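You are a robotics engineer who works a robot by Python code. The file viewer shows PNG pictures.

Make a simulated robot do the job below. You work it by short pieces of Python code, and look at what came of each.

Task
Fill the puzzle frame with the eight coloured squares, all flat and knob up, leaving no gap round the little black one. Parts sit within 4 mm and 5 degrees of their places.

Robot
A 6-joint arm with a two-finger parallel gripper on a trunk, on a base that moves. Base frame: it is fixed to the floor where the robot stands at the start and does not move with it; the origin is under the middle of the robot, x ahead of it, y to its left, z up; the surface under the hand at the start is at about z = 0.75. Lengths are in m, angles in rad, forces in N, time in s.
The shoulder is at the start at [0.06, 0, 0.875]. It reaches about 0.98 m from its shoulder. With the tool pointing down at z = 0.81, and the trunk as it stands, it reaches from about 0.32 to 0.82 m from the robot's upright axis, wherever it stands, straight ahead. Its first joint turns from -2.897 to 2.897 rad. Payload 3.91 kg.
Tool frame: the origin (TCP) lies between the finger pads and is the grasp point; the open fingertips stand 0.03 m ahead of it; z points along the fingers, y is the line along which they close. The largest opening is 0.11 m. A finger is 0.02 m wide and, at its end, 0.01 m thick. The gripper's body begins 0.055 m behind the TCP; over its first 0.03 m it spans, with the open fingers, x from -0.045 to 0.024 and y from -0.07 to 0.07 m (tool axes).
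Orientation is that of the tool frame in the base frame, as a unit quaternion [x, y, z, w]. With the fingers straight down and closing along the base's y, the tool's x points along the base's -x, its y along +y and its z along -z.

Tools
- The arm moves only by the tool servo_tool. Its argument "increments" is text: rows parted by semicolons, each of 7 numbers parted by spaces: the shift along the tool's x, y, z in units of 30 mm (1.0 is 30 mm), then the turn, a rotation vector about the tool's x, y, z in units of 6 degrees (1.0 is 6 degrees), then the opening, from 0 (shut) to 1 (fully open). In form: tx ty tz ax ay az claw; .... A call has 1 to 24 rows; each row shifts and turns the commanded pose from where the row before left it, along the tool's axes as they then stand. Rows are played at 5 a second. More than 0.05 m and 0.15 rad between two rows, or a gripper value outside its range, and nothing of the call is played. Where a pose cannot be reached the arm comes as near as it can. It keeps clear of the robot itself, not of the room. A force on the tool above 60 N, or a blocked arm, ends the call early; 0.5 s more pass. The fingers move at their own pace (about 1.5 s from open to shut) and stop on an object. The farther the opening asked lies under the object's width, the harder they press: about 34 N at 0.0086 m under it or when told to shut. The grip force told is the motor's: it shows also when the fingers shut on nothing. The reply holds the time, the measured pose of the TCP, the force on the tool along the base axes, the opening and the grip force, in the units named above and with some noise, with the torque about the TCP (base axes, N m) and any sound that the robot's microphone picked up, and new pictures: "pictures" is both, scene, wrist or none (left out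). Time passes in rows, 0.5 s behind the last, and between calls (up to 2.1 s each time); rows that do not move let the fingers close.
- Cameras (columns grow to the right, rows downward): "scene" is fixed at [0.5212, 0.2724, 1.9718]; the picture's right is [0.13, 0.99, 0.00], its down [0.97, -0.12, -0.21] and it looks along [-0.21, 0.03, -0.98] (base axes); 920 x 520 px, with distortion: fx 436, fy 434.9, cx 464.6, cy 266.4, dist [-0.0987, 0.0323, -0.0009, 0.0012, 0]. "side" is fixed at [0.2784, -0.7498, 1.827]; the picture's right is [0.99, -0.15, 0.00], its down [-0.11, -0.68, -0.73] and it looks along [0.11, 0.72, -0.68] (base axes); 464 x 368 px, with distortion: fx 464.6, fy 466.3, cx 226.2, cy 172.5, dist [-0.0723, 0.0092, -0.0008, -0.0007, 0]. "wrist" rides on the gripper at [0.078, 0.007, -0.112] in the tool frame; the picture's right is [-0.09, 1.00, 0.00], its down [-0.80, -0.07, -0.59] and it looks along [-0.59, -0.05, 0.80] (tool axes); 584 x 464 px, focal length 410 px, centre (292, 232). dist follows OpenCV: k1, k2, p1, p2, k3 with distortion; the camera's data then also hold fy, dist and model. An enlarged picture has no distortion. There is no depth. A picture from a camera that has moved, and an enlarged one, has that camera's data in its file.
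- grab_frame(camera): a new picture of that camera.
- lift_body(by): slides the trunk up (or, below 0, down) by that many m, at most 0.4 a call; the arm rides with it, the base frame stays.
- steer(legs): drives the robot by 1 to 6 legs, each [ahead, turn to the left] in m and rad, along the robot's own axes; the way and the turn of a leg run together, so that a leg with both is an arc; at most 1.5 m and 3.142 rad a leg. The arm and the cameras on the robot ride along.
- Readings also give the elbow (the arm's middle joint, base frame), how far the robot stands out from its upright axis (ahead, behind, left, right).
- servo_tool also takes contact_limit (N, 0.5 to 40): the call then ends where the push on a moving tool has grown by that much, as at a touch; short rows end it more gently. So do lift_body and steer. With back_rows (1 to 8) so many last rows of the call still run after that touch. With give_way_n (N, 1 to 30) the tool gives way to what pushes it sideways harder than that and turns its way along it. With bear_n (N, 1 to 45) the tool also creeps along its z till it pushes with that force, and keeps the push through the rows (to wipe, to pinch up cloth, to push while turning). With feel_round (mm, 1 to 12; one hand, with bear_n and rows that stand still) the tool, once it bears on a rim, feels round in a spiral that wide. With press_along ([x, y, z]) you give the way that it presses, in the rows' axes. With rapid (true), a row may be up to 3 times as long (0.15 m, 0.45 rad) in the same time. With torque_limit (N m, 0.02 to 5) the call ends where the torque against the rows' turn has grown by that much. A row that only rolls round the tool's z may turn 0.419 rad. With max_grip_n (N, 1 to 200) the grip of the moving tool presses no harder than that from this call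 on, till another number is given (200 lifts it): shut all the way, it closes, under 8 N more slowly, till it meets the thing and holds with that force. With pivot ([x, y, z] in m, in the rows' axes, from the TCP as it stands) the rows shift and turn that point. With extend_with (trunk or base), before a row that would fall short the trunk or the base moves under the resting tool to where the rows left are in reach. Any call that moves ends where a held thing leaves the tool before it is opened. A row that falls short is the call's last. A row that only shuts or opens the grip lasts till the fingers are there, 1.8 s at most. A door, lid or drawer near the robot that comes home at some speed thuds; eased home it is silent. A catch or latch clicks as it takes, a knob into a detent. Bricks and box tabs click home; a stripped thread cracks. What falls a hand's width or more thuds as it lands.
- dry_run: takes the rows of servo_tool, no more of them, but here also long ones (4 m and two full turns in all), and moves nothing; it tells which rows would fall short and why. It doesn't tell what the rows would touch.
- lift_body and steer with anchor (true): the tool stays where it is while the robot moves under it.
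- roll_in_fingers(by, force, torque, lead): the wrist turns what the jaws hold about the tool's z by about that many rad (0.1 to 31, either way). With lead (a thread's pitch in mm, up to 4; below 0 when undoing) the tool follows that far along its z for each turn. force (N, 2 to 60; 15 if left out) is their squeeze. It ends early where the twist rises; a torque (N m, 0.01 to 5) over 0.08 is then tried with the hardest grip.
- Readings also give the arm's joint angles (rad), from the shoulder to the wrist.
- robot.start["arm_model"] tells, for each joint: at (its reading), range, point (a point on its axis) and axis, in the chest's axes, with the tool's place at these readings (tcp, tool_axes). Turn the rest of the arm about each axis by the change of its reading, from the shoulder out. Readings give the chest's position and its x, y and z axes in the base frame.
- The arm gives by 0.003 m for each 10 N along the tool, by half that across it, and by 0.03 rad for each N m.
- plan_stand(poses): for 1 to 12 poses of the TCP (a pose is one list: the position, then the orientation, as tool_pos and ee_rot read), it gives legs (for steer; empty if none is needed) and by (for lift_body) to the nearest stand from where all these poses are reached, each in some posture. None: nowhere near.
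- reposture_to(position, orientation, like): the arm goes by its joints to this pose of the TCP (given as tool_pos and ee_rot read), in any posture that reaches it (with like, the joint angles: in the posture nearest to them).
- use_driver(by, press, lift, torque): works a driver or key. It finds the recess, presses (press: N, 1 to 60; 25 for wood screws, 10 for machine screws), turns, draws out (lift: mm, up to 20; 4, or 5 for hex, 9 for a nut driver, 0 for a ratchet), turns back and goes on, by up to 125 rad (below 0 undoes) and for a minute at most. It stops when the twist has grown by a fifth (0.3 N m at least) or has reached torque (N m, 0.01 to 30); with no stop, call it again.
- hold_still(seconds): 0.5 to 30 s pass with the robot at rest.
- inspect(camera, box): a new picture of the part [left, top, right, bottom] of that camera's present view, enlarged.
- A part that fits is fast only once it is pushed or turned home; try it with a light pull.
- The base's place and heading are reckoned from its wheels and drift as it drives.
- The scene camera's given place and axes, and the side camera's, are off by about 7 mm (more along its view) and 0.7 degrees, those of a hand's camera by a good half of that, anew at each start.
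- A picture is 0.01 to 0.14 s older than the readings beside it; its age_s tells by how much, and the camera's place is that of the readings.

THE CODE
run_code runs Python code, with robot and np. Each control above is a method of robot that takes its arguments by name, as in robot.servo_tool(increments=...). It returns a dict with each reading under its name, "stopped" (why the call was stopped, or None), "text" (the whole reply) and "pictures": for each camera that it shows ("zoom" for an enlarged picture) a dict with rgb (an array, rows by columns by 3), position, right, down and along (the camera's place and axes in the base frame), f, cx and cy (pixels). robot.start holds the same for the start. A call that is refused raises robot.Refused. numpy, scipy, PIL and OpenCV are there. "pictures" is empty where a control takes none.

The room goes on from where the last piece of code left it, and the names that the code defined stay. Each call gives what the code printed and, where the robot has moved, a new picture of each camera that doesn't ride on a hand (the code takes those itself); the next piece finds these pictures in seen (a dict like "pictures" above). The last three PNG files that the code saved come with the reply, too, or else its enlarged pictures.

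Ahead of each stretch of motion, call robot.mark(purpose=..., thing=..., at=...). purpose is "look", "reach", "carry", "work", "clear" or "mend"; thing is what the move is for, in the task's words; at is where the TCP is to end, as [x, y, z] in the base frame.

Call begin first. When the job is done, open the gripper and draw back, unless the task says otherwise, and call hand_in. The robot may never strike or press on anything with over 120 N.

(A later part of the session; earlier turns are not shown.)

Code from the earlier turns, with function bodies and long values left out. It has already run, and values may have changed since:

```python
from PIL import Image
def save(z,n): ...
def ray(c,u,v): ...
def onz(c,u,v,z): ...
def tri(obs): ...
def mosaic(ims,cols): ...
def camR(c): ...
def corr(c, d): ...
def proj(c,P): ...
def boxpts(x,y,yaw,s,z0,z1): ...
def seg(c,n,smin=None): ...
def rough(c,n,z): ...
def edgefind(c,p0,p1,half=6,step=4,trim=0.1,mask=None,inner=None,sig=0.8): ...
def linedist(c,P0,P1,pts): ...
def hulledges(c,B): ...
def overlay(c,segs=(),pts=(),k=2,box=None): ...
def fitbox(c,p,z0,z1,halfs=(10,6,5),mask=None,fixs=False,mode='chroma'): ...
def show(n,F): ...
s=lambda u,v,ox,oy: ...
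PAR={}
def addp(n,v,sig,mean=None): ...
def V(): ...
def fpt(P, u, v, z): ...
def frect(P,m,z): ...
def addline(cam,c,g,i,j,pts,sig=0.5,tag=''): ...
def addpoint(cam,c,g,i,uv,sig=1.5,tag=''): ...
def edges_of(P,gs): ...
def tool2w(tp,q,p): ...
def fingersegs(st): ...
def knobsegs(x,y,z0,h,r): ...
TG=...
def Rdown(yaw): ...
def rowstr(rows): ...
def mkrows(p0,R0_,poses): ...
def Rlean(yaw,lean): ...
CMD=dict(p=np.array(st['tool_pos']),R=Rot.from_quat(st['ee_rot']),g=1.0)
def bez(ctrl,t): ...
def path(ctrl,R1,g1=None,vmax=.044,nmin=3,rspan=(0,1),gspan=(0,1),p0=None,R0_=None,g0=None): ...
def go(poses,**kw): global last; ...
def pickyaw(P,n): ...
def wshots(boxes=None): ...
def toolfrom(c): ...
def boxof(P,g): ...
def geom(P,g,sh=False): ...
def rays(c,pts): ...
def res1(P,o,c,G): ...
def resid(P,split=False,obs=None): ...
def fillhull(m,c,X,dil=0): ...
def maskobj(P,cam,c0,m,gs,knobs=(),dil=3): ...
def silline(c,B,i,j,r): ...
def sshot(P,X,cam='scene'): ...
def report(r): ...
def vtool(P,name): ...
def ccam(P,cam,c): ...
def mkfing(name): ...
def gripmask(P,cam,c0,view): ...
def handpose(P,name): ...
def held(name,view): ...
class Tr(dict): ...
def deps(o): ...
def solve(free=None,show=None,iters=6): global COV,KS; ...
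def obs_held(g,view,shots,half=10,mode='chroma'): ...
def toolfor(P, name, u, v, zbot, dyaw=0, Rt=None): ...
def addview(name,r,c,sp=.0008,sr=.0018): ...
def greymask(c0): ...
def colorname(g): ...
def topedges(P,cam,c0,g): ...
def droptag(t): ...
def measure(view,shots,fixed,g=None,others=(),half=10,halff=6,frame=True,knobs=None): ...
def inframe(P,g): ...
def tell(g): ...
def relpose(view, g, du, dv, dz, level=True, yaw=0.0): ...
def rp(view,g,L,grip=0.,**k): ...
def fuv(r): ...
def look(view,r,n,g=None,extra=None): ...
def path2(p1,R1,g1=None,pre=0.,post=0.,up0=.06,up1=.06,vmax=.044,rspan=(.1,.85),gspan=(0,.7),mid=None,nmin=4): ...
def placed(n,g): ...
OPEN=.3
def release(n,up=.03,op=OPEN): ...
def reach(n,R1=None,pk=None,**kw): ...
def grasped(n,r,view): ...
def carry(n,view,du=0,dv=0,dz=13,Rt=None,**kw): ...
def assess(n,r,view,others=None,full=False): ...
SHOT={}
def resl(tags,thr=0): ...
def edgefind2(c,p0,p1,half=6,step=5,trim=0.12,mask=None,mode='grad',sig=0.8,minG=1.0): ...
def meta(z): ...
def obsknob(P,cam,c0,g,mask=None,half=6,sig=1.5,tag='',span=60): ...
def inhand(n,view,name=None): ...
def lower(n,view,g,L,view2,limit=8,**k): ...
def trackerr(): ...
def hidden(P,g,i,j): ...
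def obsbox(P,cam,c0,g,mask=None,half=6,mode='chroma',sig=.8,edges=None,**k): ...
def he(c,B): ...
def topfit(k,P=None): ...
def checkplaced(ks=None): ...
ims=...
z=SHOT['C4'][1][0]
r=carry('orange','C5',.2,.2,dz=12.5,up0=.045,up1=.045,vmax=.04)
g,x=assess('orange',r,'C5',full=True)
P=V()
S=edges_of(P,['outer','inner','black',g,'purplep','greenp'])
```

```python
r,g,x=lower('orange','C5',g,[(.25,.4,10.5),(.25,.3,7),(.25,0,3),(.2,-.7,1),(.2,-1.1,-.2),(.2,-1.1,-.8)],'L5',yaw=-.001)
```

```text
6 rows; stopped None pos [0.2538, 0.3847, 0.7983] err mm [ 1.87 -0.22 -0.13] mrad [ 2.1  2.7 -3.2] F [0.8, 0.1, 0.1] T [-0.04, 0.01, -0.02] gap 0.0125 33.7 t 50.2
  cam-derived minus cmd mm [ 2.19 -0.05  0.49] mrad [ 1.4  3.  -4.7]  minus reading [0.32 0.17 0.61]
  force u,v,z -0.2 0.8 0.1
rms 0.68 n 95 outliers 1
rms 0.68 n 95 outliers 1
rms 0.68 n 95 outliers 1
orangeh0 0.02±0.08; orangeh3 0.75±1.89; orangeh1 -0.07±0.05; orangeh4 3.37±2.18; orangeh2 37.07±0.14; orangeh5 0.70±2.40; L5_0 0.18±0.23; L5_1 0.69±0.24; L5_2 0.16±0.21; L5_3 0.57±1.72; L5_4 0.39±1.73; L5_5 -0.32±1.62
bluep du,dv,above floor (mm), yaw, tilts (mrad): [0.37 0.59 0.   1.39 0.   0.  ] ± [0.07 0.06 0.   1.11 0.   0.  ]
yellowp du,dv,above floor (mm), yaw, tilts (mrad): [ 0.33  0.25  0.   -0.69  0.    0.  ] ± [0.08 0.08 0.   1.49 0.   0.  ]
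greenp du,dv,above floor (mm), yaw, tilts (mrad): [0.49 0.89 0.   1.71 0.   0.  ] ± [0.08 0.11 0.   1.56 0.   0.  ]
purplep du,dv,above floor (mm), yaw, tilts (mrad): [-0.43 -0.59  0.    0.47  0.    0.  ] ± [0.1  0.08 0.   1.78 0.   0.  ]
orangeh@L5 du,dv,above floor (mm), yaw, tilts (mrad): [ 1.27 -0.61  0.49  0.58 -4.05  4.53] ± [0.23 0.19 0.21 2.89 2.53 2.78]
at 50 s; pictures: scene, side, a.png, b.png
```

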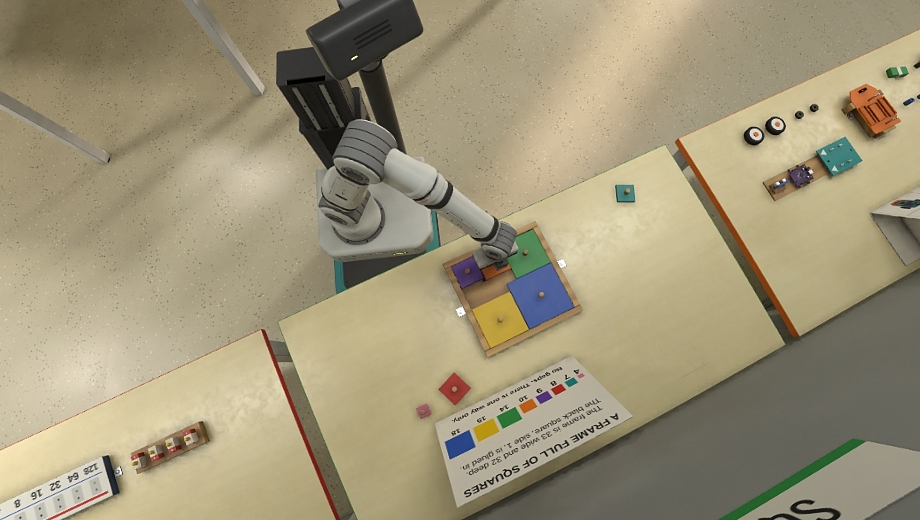

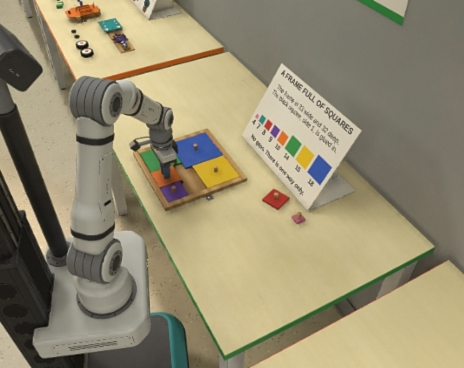

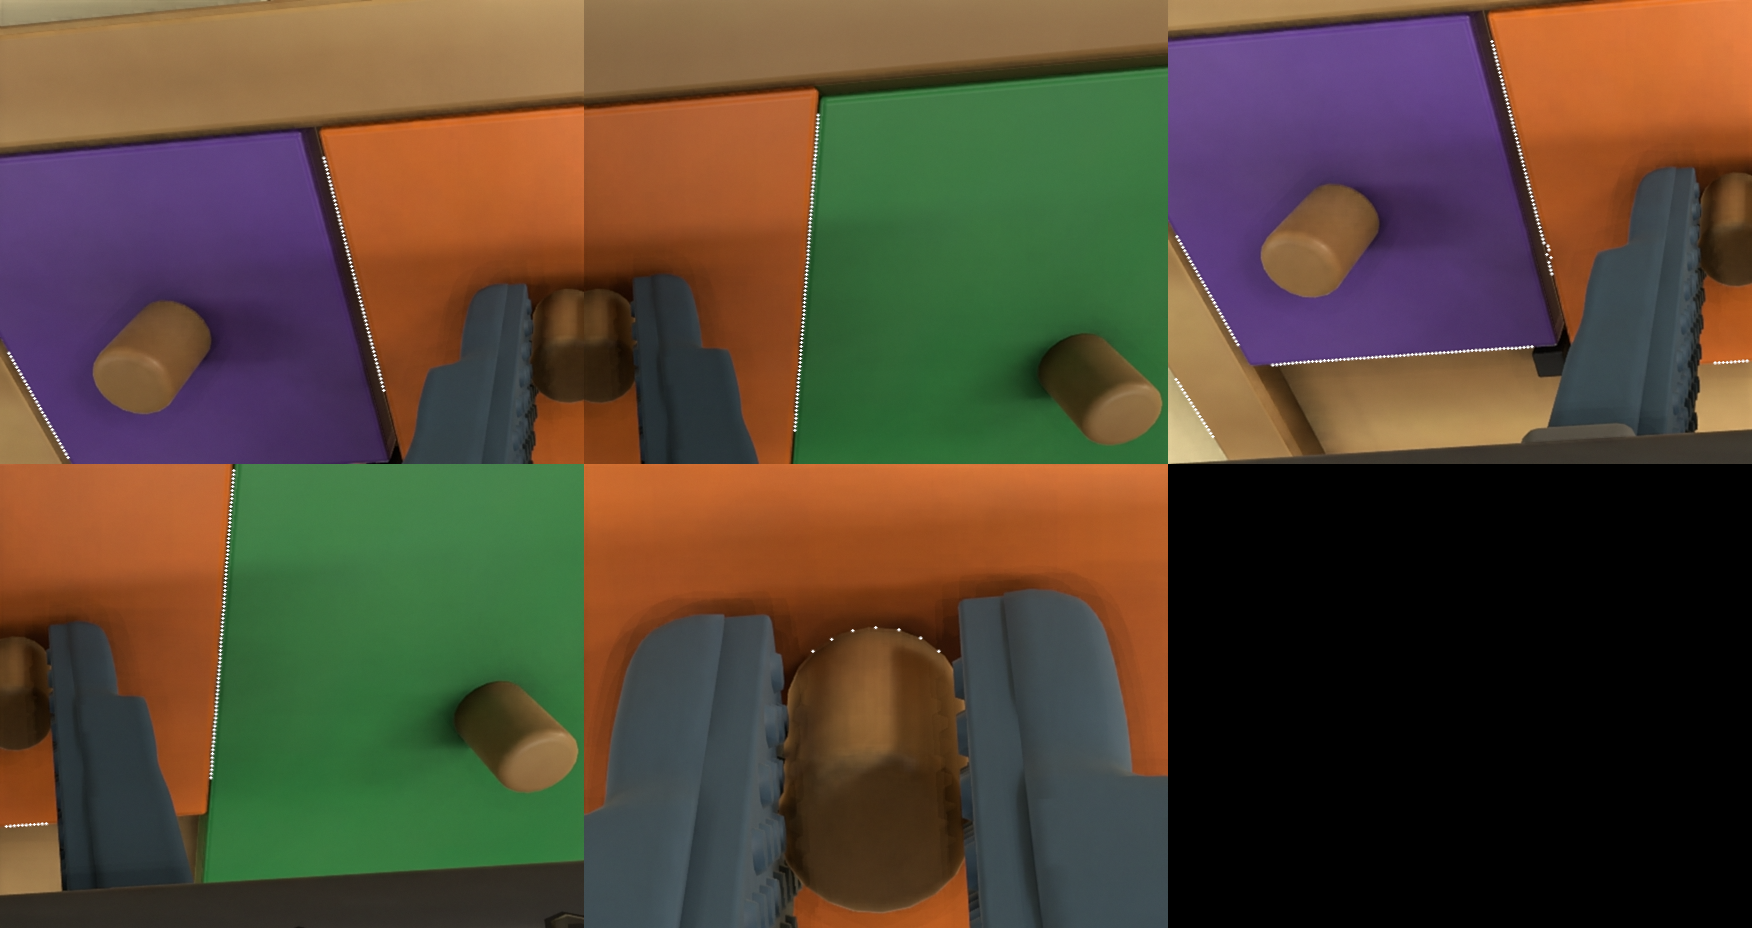

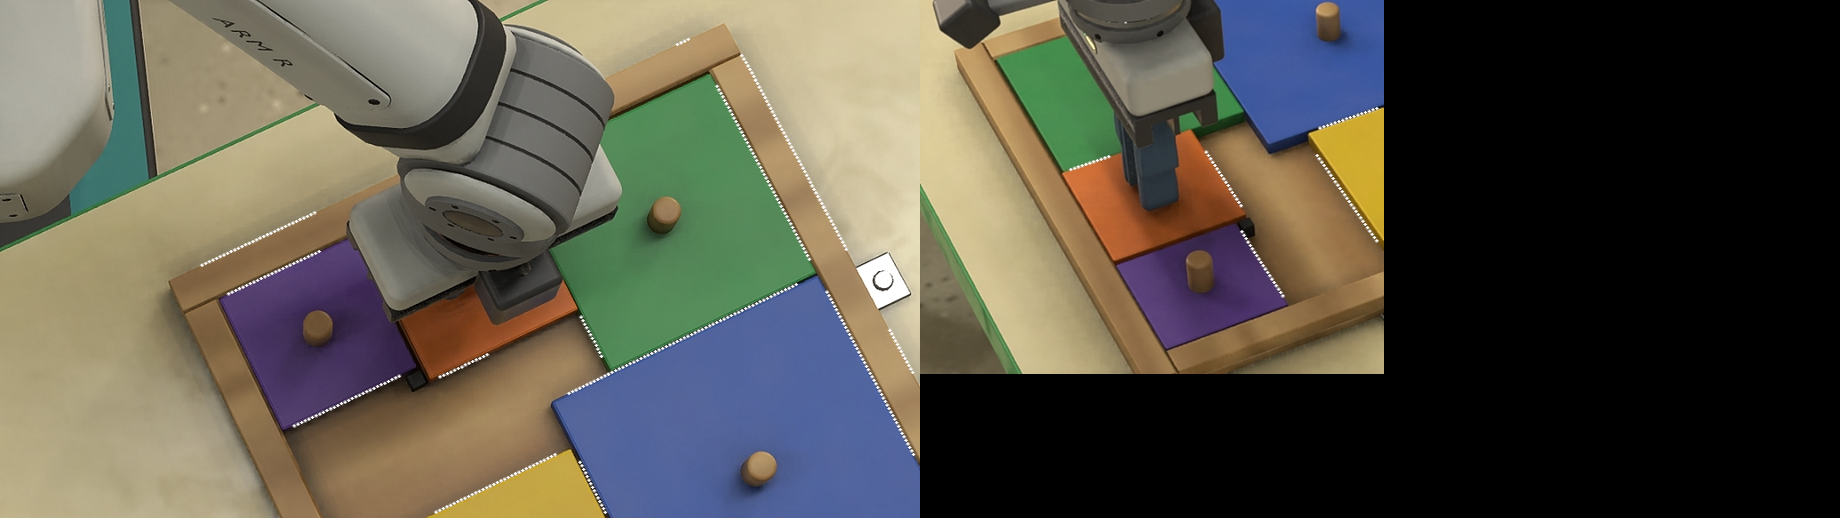

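```python
P=V(); cs=ccam(P,'S',robot.start['pictures']['scene']); cd=ccam(P,'D',robot.start['pictures']['side'])
def uvz(X):
    a=P['fa']; d=X-fpt(P,0,0,0); return np.array([-d[0]*np.sin(a)+d[1]*np.cos(a),d[0]*np.cos(a)+d[1]*np.sin(a),X[2]]).round(3)
for nm,a,b in [('bottom right',(435,423),(305,212)),('bottom left',(569,357),(243,143)),('top right',(457,507),(359,129)),('top left',(632,419),(282,64))]:
    print(nm,uvz(tri([(cs,*a),(cd,*b)])))
for n in('red','pink'): print(n,uvz(np.array([P[n+'x'],P[n+'y'],.76])),np.degrees(pickyaw(P,n)-P['fa']))
trackerr()
```

```text
bottom right [-0.222  0.369  0.748]
bottom left [0.194 0.377 0.718]
top right [-0.222  0.517  1.021]
top left [0.192 0.524 1.012]
red [-0.136  0.312  0.76 ] 21.862475918335907
pink [-0.237  0.33   0.76 ] 0.02046623400798418
C1 u,v,z [-0.22 -0.3  -0.2 ] rot [-2.6 -2.9  2.4]
D1 u,v,z [-0.83 -0.54  1.11] rot [-1.8  2.5 -0.8]
C2 u,v,z [ 0.08  0.91 -0.38] rot [ 2.9  4.2 -3.6]
L2 u,v,z [0.1  0.37 0.79] rot [ 0.6  5.6 -2.2]
C3 u,v,z [ 0.07  0.18 -0.51] rot [-0.4  4.6 -0.6]
L3 u,v,z [-0.68  0.77  0.72] rot [-1.9  4.3  0.1]
C4 u,v,z [ 0.21  0.83 -0.35] rot [1.2 5.2 1.1]
L4 u,v,z [0.42 0.93 0.66] rot [2.3 2.8 1.8]
C5 u,v,z [-1.08  1.32 -0.78] rot [ 4.3  3.5 -5.2]
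L5 u,v,z [-0.    1.84  0.29] rot [ 3.2  2.4 -4.4]
at 50 s; pictures: none, as the robot has not moved
```

```python
def release(n,up=.03,op=OPEN,nudge=None):
    p=CMD['p'].copy();R=CMD['R']; ps=[]
    if nudge is not None:
        P=V(); p=p+fpt(P,nudge[0]/1000,nudge[1]/1000,0)-fpt(P,0,0,0); ps=[(p,R,0.)]
    robot.mark(purpose='clear',thing=n+' square',at=(p+[0,0,up]).tolist())
    return go(ps+[(p,R,op),(p+[0,0,up*.3],R,op),(p+[0,0,up*.7],R,op),(p+[0,0,up],R,op)])
def carry(n,view,du=0,dv=0,dz=13,Rt=None,**kw):
    P=V(); u=TG[n][0]*P['unit']+du/1000; v=TG[n][1]*P['unit']+dv/1000; zf=P['zt']+P['ff']
    h,Rh=toolfor(P,n+'h',u,v,zf+dz/1000,Rt=Rt)
    robot.mark(purpose='carry',thing=n+' square',at=(h-[0,0,dz/1000]).tolist())
    ps=path2(h+[0,0,.0015],Rh,**{**dict(pre=.015,post=.01,up0=.06,up1=.055,vmax=.042),**kw}); ps.append((h,Rh,0.))
    r=go(ps); report(r)
    return r
placed('orange',g); release('orange',nudge=(-1.2,0)); PAR['orangepu'][0]-=.001
r=reach('red',up0=.03,up1=.035); G6=grasped('red',r,'G6'); checkplaced(['orangep','greenp','purplep'])
assert .011<r['finger_gap']<.015 and r['stopped'] is None
r=carry('red','C6',-.3,-.7,dz=12.5,up0=.045,up1=.045,vmax=.04); g,x=assess('red',r,'C6',full=True); resl(['C6'],1.5)
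P=V(); S=edges_of(P,['outer','inner','black',g,'purplep','yellowp'])
Image.fromarray(overlay(ccam(P,'C6',SHOT['C6'][0][0]),S,k=3,box=(60,0,520,300))).save('c.png'); trackerr()
```

```text
5 rows; stopped None pos [0.2548, 0.3836, 0.8264] err mm [ 2.48 -0.19 -2.03] mrad [ 2.1  2.7 -1.2] F [0.2, 0.6, 0.4] T [-0.03, -0.02, 0.01] gap 0.0333 0.0 t 52.1
14 rows; stopped None pos [0.5917, 0.2375, 0.7918] err mm [ 0.2   0.16 -0.7 ] mrad [-1.4  3.8 -4.9] F [-0.5, -0.3, 0.7] T [0.04, 0.04, -0.04] gap 0.0129 34.1 t 55.7
  cam-derived minus cmd mm [-0.8  -0.03  0.05] mrad [-3.2  3.2 -4. ]  minus reading [-1.   -0.19  0.75]
rms 0.15 n 7 outliers 0
rms 0.14 n 9 outliers 0
redh0 -0.68±0.19; redh3 -0.01±1.99; redh1 -0.11±0.12; redh4 0.74±2.71; redh2 37.50±0.32; redh5 -0.12±7.26
orangep du,dv 0.49 -0.28 yaw mrad 0.4 size-nominal -1.49 [41, 41, 42, 42]
greenp du,dv -0.08 1.06 yaw mrad 2.2 size-nominal -1.37 [58, 57, 58, 58]
purplep du,dv -0.57 -0.34 yaw mrad 1.3 size-nominal -1.69 [37, 38, 38, 38]
12 rows; stopped None pos [0.3396, 0.3282, 0.8102] err mm [-0.22 -0.6  -0.97] mrad [-3.2  8.1 -4.5] F [-0.2, -0.1, -0.8] T [0.01, -0.01, 0.02] gap 0.0129 34.5 t 58.5
  cam-derived minus cmd mm [ 1.25  0.91 -1.28] mrad [-4.5  5.9 -5.8]  minus reading [ 1.47  1.52 -0.31]
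rms 0.73 n 101 outliers 3
rms 0.72 n 108 outliers 3
rms 0.63 n 425 outliers 3
W0 -0.54±0.29; W1 4.03±0.36; W2 6.51±0.37; W3 0.56±1.34; W4 4.40±1.41; W5 -4.50±1.20; zt 750.55±0.45; th 8.79±0.33; cl 0.97±0.09; fx 331.34±0.39; fy 431.75±0.29; fa 328.15±1.21; fe -0.09±0.19; fw 18.16±0.19; ff 6.31±0.18; fh 14.77±0.33; fbr 0.29±0.37; redh0 -0.55±0.33; redh3 0.15±1.96; redh1 -0.11±0.18; redh4 -0.47±2.52; redh2 37.41±0.36; redh5 -0.65±4.56; C6_0 -0.56±0.27; C6_1 -0.18±0.28; C6_2 0.03±0.34; C6_3 1.25±1.64; C6_4 -0.19±1.74; C6_5 -0.73±1.36
bluep du,dv,above floor (mm), yaw, tilts (mrad): [0.38 0.61 0.   1.56 0.   0.  ] ± [0.1  0.09 0.   1.1  0.   0.  ]
yellowp du,dv,above floor (mm), yaw, tilts (mrad): [ 0.29  0.39  0.   -0.49  0.    0.  ] ± [0.09 0.1  0.   1.36 0.   0.  ]
greenp du,dv,above floor (mm), yaw, tilts (mrad): [0.36 0.97 0.   2.94 0.   0.  ] ± [0.1  0.11 0.   1.51 0.   0.  ]
purplep du,dv,above floor (mm), yaw, tilts (mrad): [-0.5  -0.52  0.    1.22  0.    0.  ] ± [0.11 0.09 0.   1.72 0.   0.  ]
orangep du,dv,above floor (mm), yaw, tilts (mrad): [ 0.83 -0.37  0.    0.25  0.    0.  ] ± [0.12 0.11 0.   1.87 0.   0.  ]
redh@C6 du,dv,above floor (mm), yaw, tilts (mrad): [-0.37 -1.2  11.66 -6.52  0.26  5.92] ± [0.17 0.16 0.27 4.53 2.56 2.99]
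C6 S yellowp 0 3 [1.19 1.35] [757 495 729 509]
C6 S greenp 7 6 [-1.64 -1.51] [690 159 681 142]
C6 S orangep 1 0 [0.93 0.89] [621  22 655  89]
C6 D redh@C6 6 5 [2.51 2.46] [190 232 165 192]
C1 u,v,z [-0.31 -0.34 -0.19] rot [-2.7 -2.9  2.4]
D1 u,v,z [-0.9  -0.58  1.09] rot [-1.8  2.5 -0.8]
C2 u,v,z [ 0.06  0.86 -0.39] rot [ 2.8  4.2 -3.6]
L2 u,v,z [0.08 0.34 0.78] rot [ 0.6  5.6 -2.2]
C3 u,v,z [-0.02  0.21 -0.5 ] rot [-0.4  4.6 -0.6]
L3 u,v,z [-0.76  0.8   0.73] rot [-1.9  4.3  0.1]
C4 u,v,z [ 0.21  0.9  -0.38] rot [1.2 5.1 1.1]
L4 u,v,z [0.43 1.   0.62] rot [2.3 2.8 1.8]
C5 u,v,z [-1.31  1.45 -0.88] rot [ 4.2  3.4 -4.9]
L5 u,v,z [-0.15  1.91  0.33] rot [ 3.1  2.4 -4.2]
C6 u,v,z [-0.   -0.17 -0.84] rot [-0.4  7.1 -6. ]
at 59 s; pictures: scene, side, a.png, b.png, c.png
```

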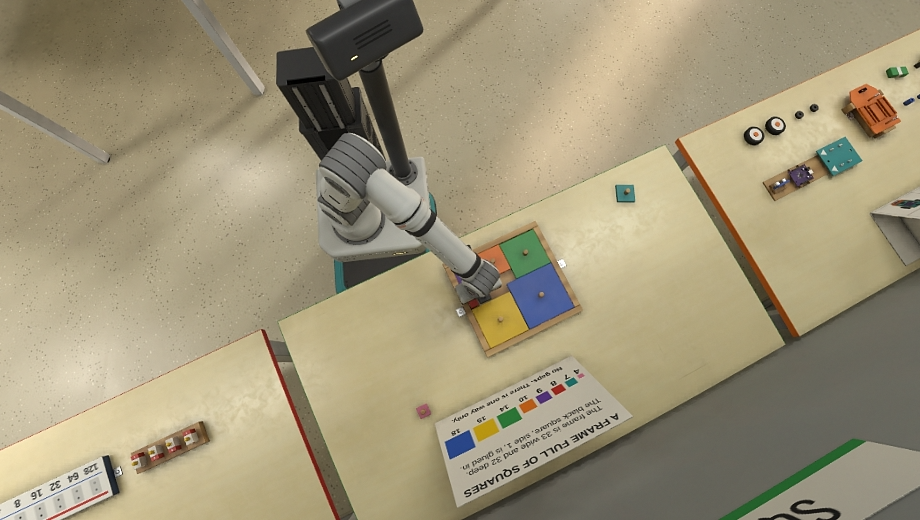

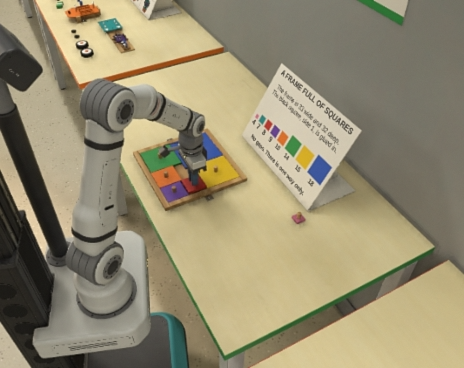

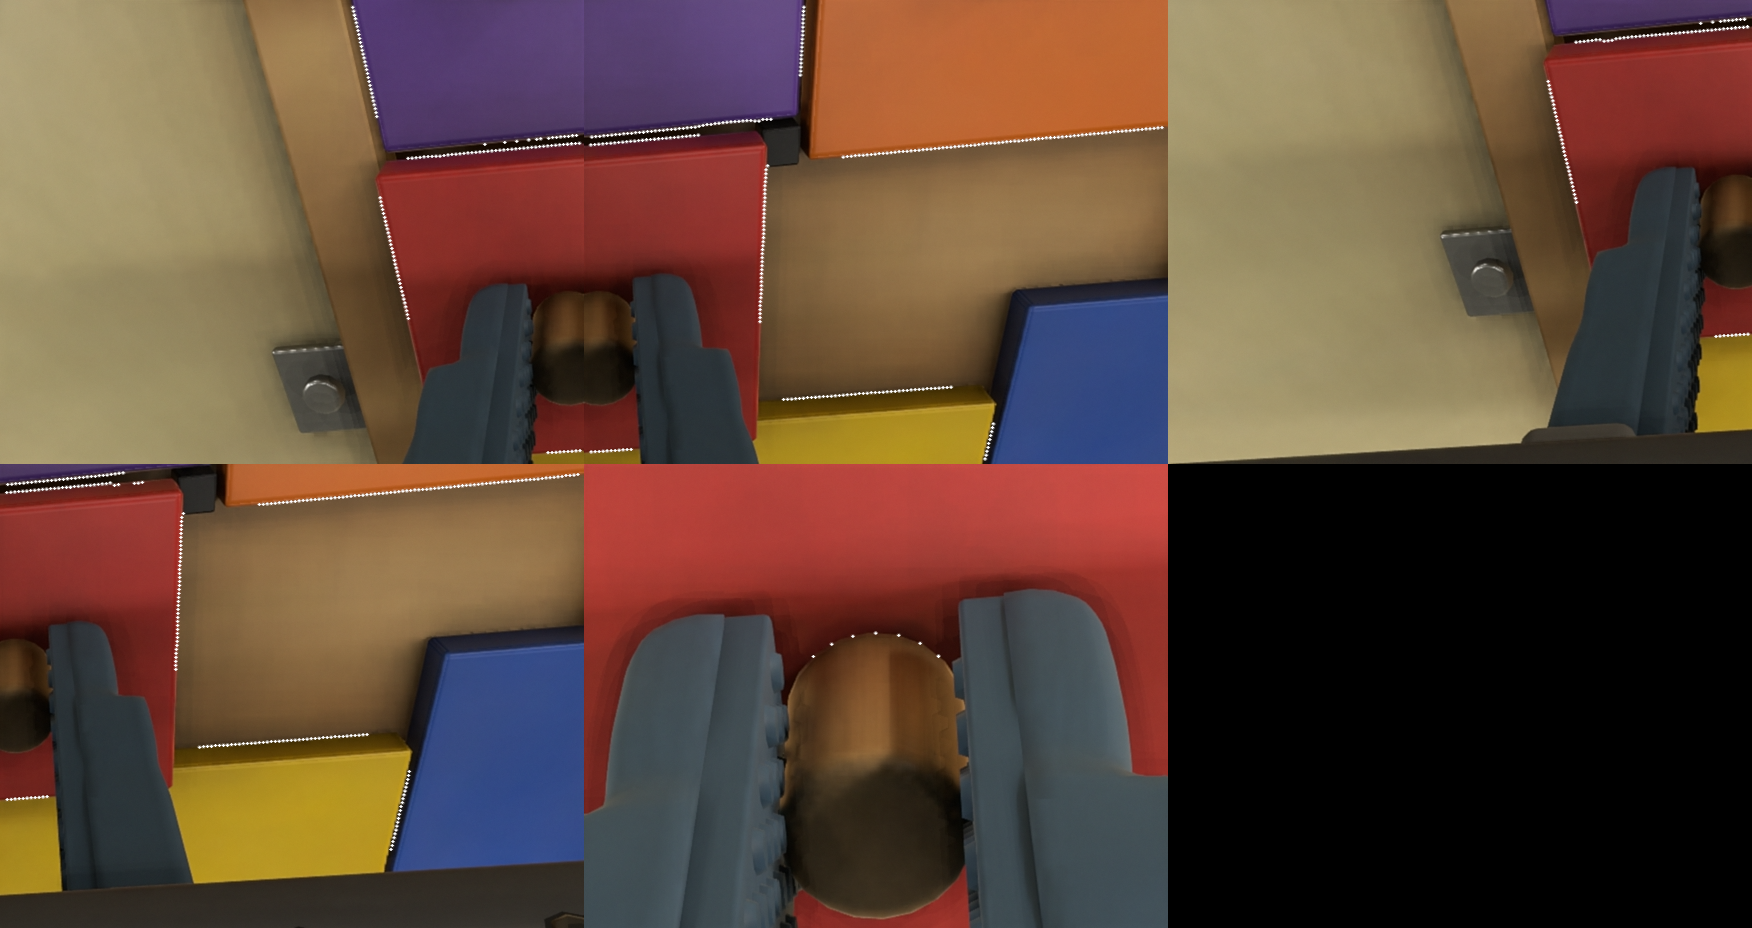

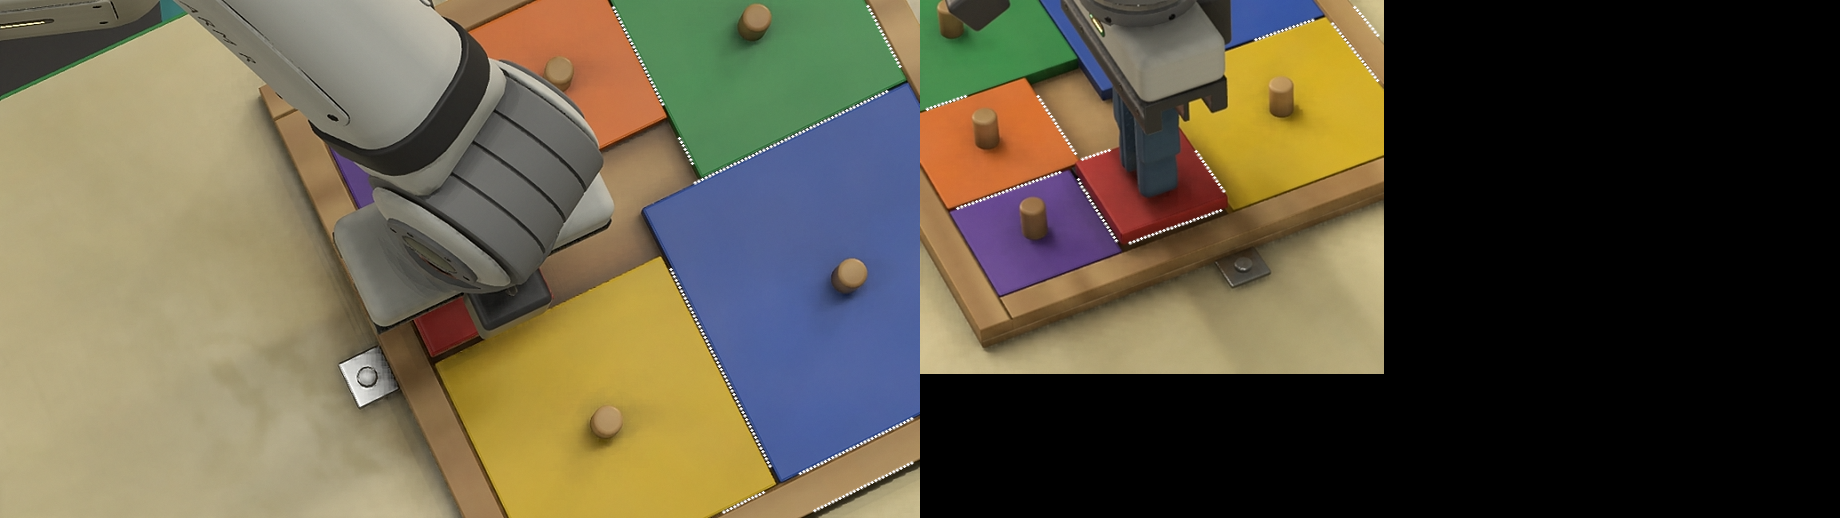

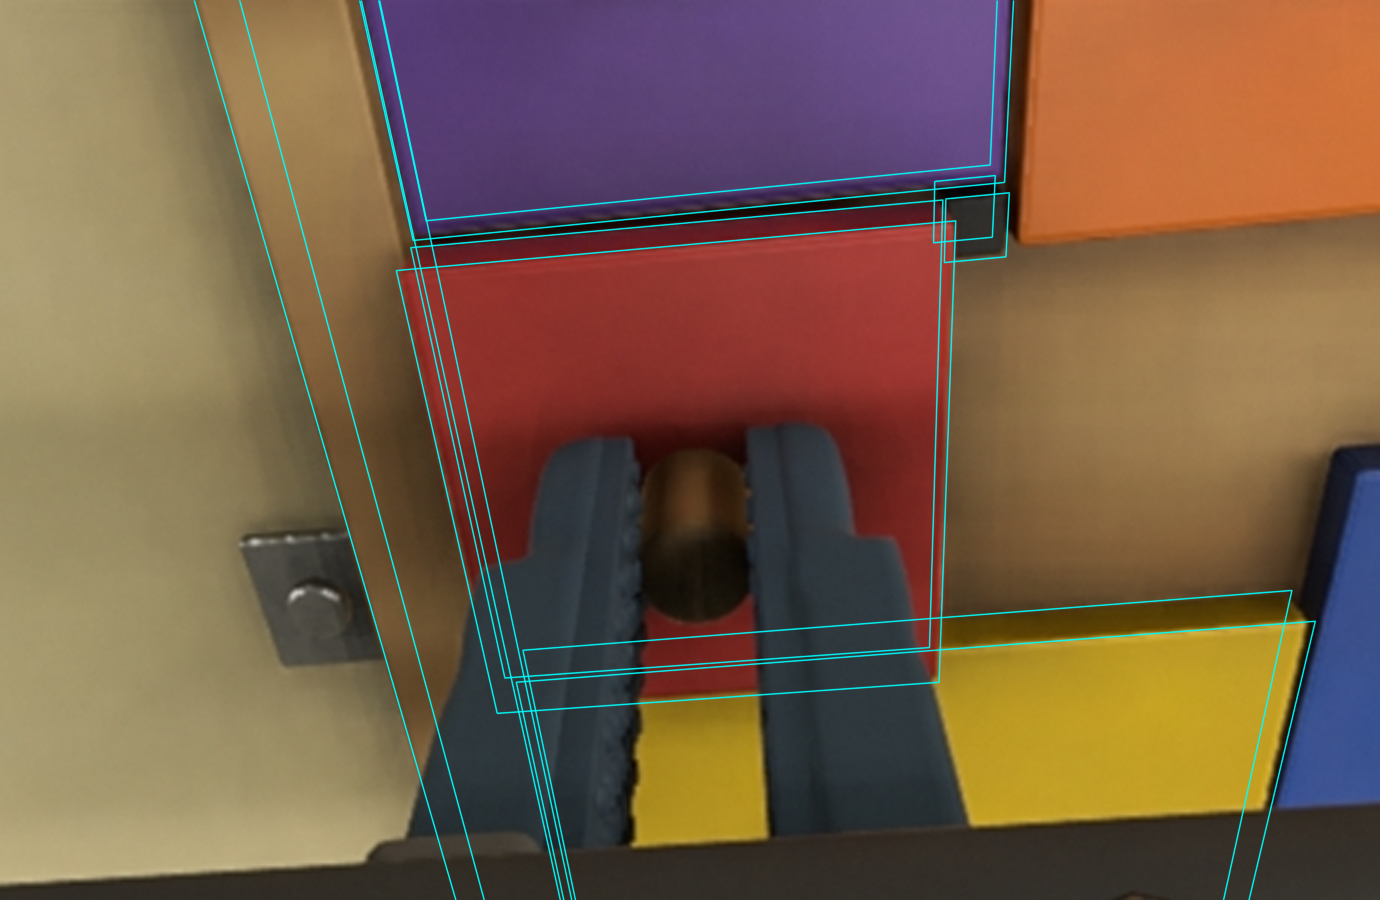

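```python
r,g,x=lower('red','C6',g,[(-.25,-.3,10.3),(-.25,-.25,7),(-.35,-.25,3),(-.7,-.3,1),(-.9,-.3,-.2),(-.9,-.3,-.8)],'L6',yaw=-.001)
```

```text
6 rows; stopped None pos [0.3421, 0.3297, 0.7991] err mm [1.27 1.11 0.39] mrad [-5.1  7.8 -2.2] F [0.2, -0.6, 1.0] T [0.02, -0.03, 0.0] gap 0.0129 33.7 t 60.1
  cam-derived minus cmd mm [1.36 0.11 1.11] mrad [-4.1  5.7 -0.3]  minus reading [ 0.09 -1.    0.72]
  force u,v,z -0.6 -0.0 1.0
rms 0.64 n 141 outliers 1
rms 0.64 n 143 outliers 1
rms 0.64 n 143 outliers 1
redh0 -0.53±0.09; redh3 0.02±1.95; redh1 -0.11±0.06; redh4 -0.88±2.24; redh2 37.31±0.15; redh5 -0.11±3.73; L6_0 -0.51±0.17; L6_1 0.21±0.15; L6_2 0.15±0.23; L6_3 -0.21±1.68; L6_4 0.01±1.72; L6_5 0.17±1.36
bluep du,dv,above floor (mm), yaw, tilts (mrad): [0.38 0.59 0.   1.6  0.   0.  ] ± [0.07 0.05 0.   1.03 0.   0.  ]
yellowp du,dv,above floor (mm), yaw, tilts (mrad): [ 0.31  0.45  0.   -0.81  0.    0.  ] ± [0.06 0.07 0.   1.24 0.   0.  ]
greenp du,dv,above floor (mm), yaw, tilts (mrad): [0.37 0.97 0.   3.13 0.   0.  ] ± [0.07 0.11 0.   1.46 0.   0.  ]
purplep du,dv,above floor (mm), yaw, tilts (mrad): [-0.52 -0.52  0.    0.97  0.    0.  ] ± [0.07 0.06 0.   1.66 0.   0.  ]
orangep du,dv,above floor (mm), yaw, tilts (mrad): [ 0.98 -0.36  0.    0.31  0.    0.  ] ± [0.1  0.08 0.   1.76 0.   0.  ]
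redh@L6 du,dv,above floor (mm), yaw, tilts (mrad): [-0.49  0.53  0.86  4.66  2.32  6.08] ± [0.12 0.19 0.27 3.91 2.58 2.8 ]
at 60 s; pictures: scene, side, a.png, b.png
```

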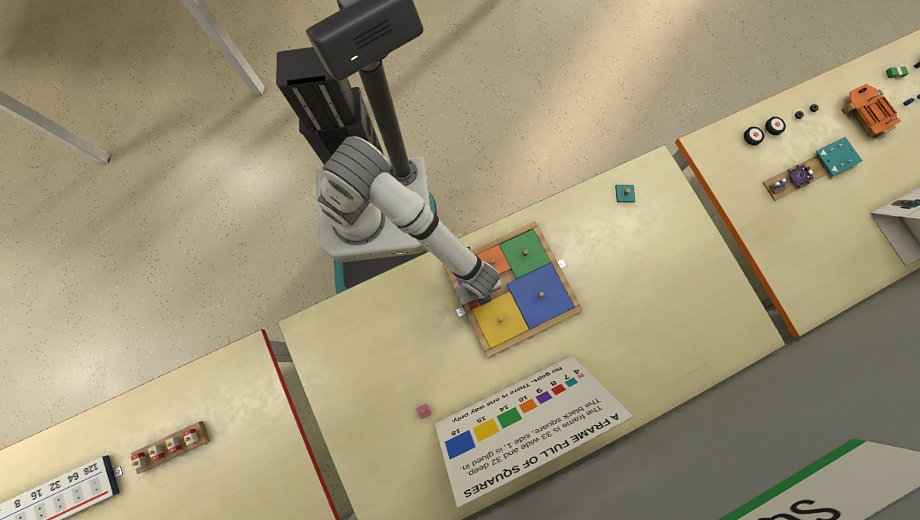

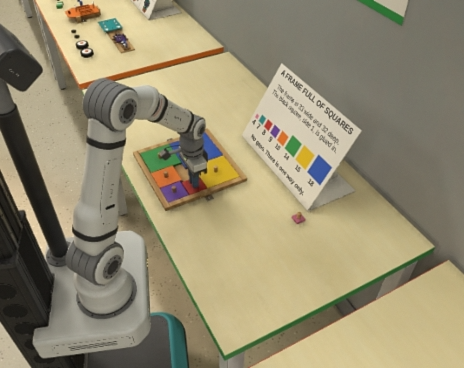

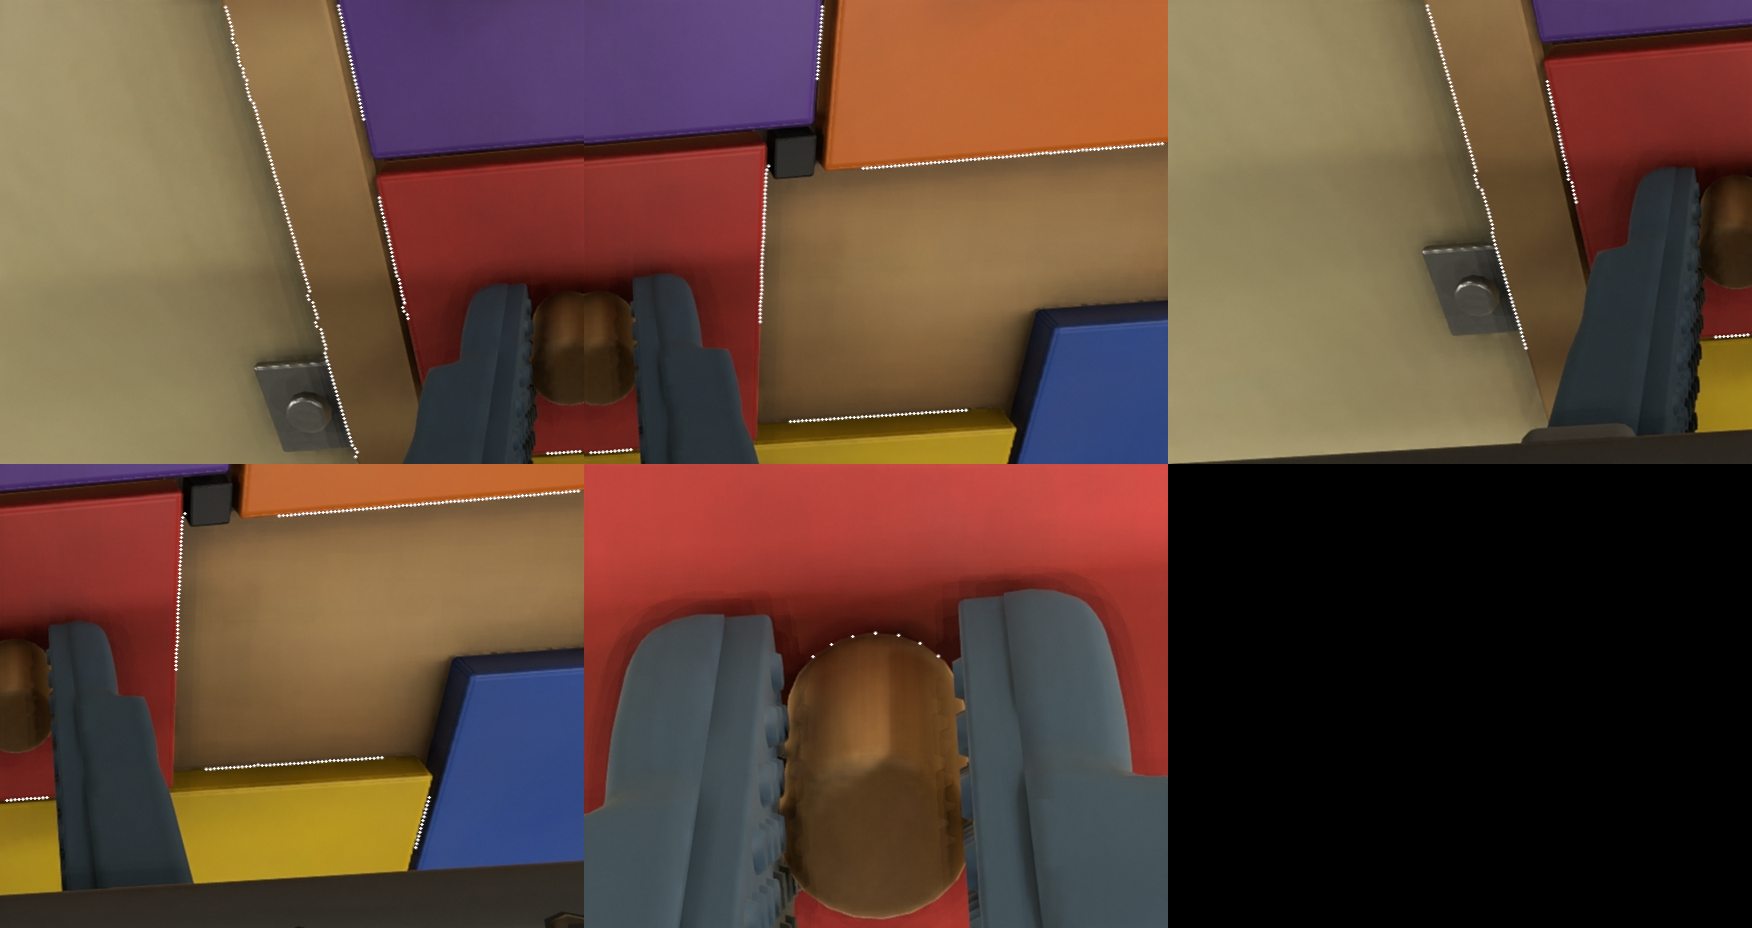

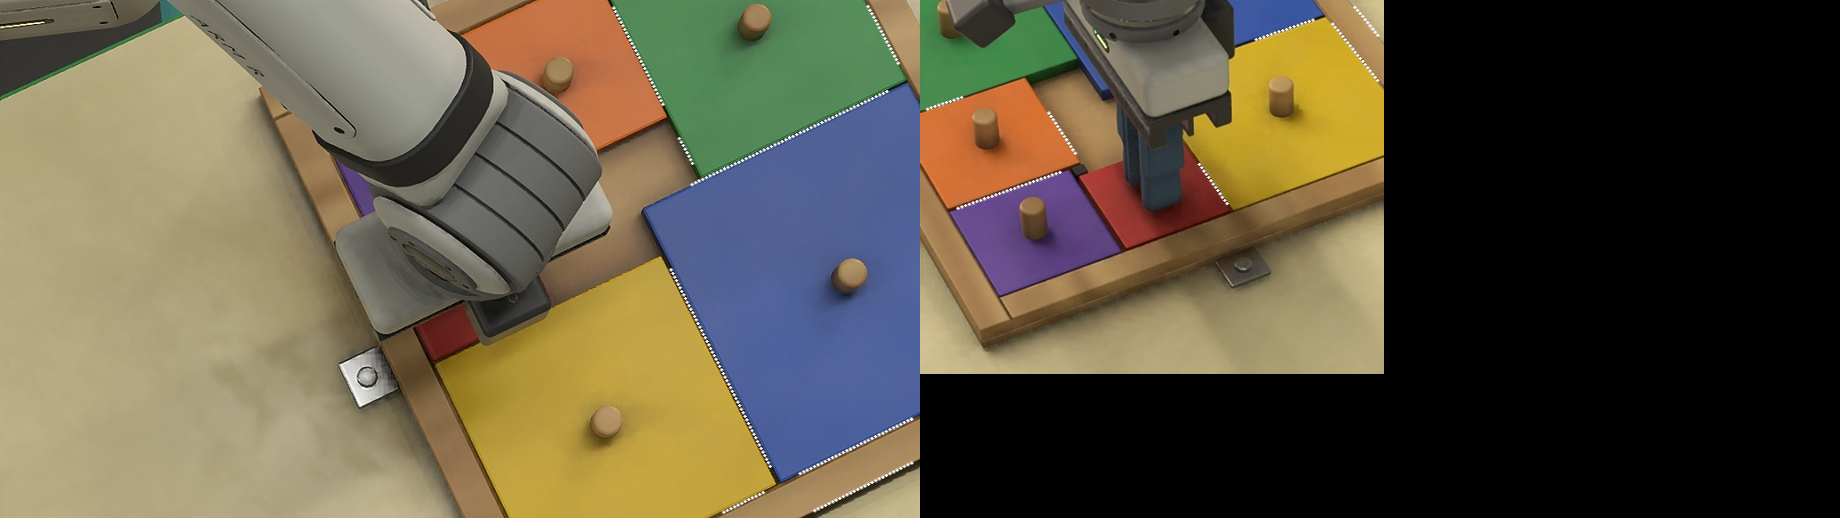

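```python
placed('red',g); release('red')
r=reach('pink',up0=.03,up1=.035); G7=grasped('pink',r,'G7'); checkplaced(['redp','purplep','yellowp'])
assert .011<r['finger_gap']<.015 and r['stopped'] is None
r=carry('pink','C7',-.8,-.8,dz=12.5,up0=.045,up1=.05,vmax=.042); g,x=assess('pink',r,'C7'); resl(['C7'],1.5)
P=V(); S=edges_of(P,['black',g,'orangep','yellowp','greenp','bluep'])
Image.fromarray(overlay(ccam(P,'C7',SHOT['C7'][0][0]),S,k=4,box=(120,40,460,280))).save('c.png')
```

```text
4 rows; stopped None pos [0.3413, 0.3294, 0.8277] err mm [ 0.47  0.81 -1.01] mrad [-4.8  5.8 -2.1] F [-0.3, -1.0, 0.1] T [-0.01, -0.03, -0.03] gap 0.0334 0.0 t 61.7
13 rows; stopped None pos [0.6418, 0.1475, 0.792] err mm [ 0.58  0.3  -0.5 ] mrad [-2.6  3.6 -1.5] F [0.1, 1.1, -0.9] T [0.02, 0.02, 0.01] gap 0.0127 34.2 t 65.4
  cam-derived minus cmd mm [ 1.08  0.27 -1.54] mrad [-3.7  3.5  0.7]  minus reading [ 0.5  -0.03 -1.04]
rms 0.06 n 1 outliers 0
rms 0.09 n 1 outliers 0
pinkh0 -0.07±0.46; pinkh3 -0.00±2.00; pinkh1 0.03±0.18; pinkh4 0.02±3.00; pinkh2 36.70±0.97; pinkh5 0.00±30.00
redp du,dv -0.41 0.67 yaw mrad 4.9 size-nominal -1.43 [34, 34, 34, 34]
purplep du,dv -0.69 -0.32 yaw mrad 1.3 size-nominal -1.71 [37, 38, 38, 38]
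yellowp du,dv -0.44 0.46 yaw mrad 0.4 size-nominal -1.55 [65, 64, 66, 65]
16 rows; stopped None pos [0.2995, 0.424, 0.81] err mm [ 0.15 -0.28 -0.45] mrad [ 0.6  0.1 -0.6] F [0.0, -0.8, -0.3] T [0.0, -0.02, 0.0] gap 0.0127 34.5 t 68.9
  cam-derived minus cmd mm [0.72 0.68 0.77] mrad [-0.9  0.4  0.9]  minus reading [0.57 0.96 1.22]
rms 0.75 n 141 outliers 1
rms 0.77 n 145 outliers 1
rms 0.77 n 145 outliers 1
pinkh0 -0.09±0.45; pinkh3 -0.00±2.00; pinkh1 0.04±0.13; pinkh4 0.01±3.00; pinkh2 36.70±0.97; pinkh5 0.00±30.00; C7_0 0.10±0.14; C7_1 0.09±0.17; C7_2 -0.58±0.20; C7_3 -0.79±1.37; C7_4 -2.12±1.62; C7_5 0.06±0.99
bluep du,dv,above floor (mm), yaw, tilts (mrad): [0.36 0.6  0.   1.33 0.   0.  ] ± [0.07 0.05 0.   0.97 0.   0.  ]
yellowp du,dv,above floor (mm), yaw, tilts (mrad): [ 0.26  0.4   0.   -1.    0.    0.  ] ± [0.06 0.06 0.   1.18 0.   0.  ]
greenp du,dv,above floor (mm), yaw, tilts (mrad): [0.37 1.02 0.   2.96 0.   0.  ] ± [0.07 0.1  0.   1.4  0.   0.  ]
purplep du,dv,above floor (mm), yaw, tilts (mrad): [-0.54 -0.48  0.    0.82  0.    0.  ] ± [0.06 0.05 0.   1.55 0.   0.  ]
orangep du,dv,above floor (mm), yaw, tilts (mrad): [ 0.93 -0.41  0.   -0.27  0.    0.  ] ± [0.09 0.06 0.   1.57 0.   0.  ]
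redp du,dv,above floor (mm), yaw, tilts (mrad): [-0.32  0.54  0.    4.99  0.    0.  ] ± [0.11 0.11 0.   1.89 0.   0.  ]
pinkh@C7 du,dv,above floor (mm), yaw, tilts (mrad): [-0.76 -0.24 12.04  0.38  1.63 -1.42] ± [ 0.2   0.46  0.99 30.02  2.38  3.44]
C7 C7 orangep 3 2 [2.11 2.2 ] [230 175 184  37]
C7 C7 orangep 3 2 [2.18 2.28] [236  76 217  20]
C7 C7 redp 3 2 [-2.35 -2.5 ] [ 26 347  12 326]
C7 C7 orangep 1 0 [2.63 2.79] [98 13 99 45]
C7 S orangep 2 1 [1.26 1.39] [274 139 317 118]
C7 S redp 2 1 [1.15 0.82] [203 338 269 307]
C7 D orangep 0 3 [1.35 0.41] [223 230 240 259]
at 69 s; pictures: scene, side, a.png, b.png, c.png
```

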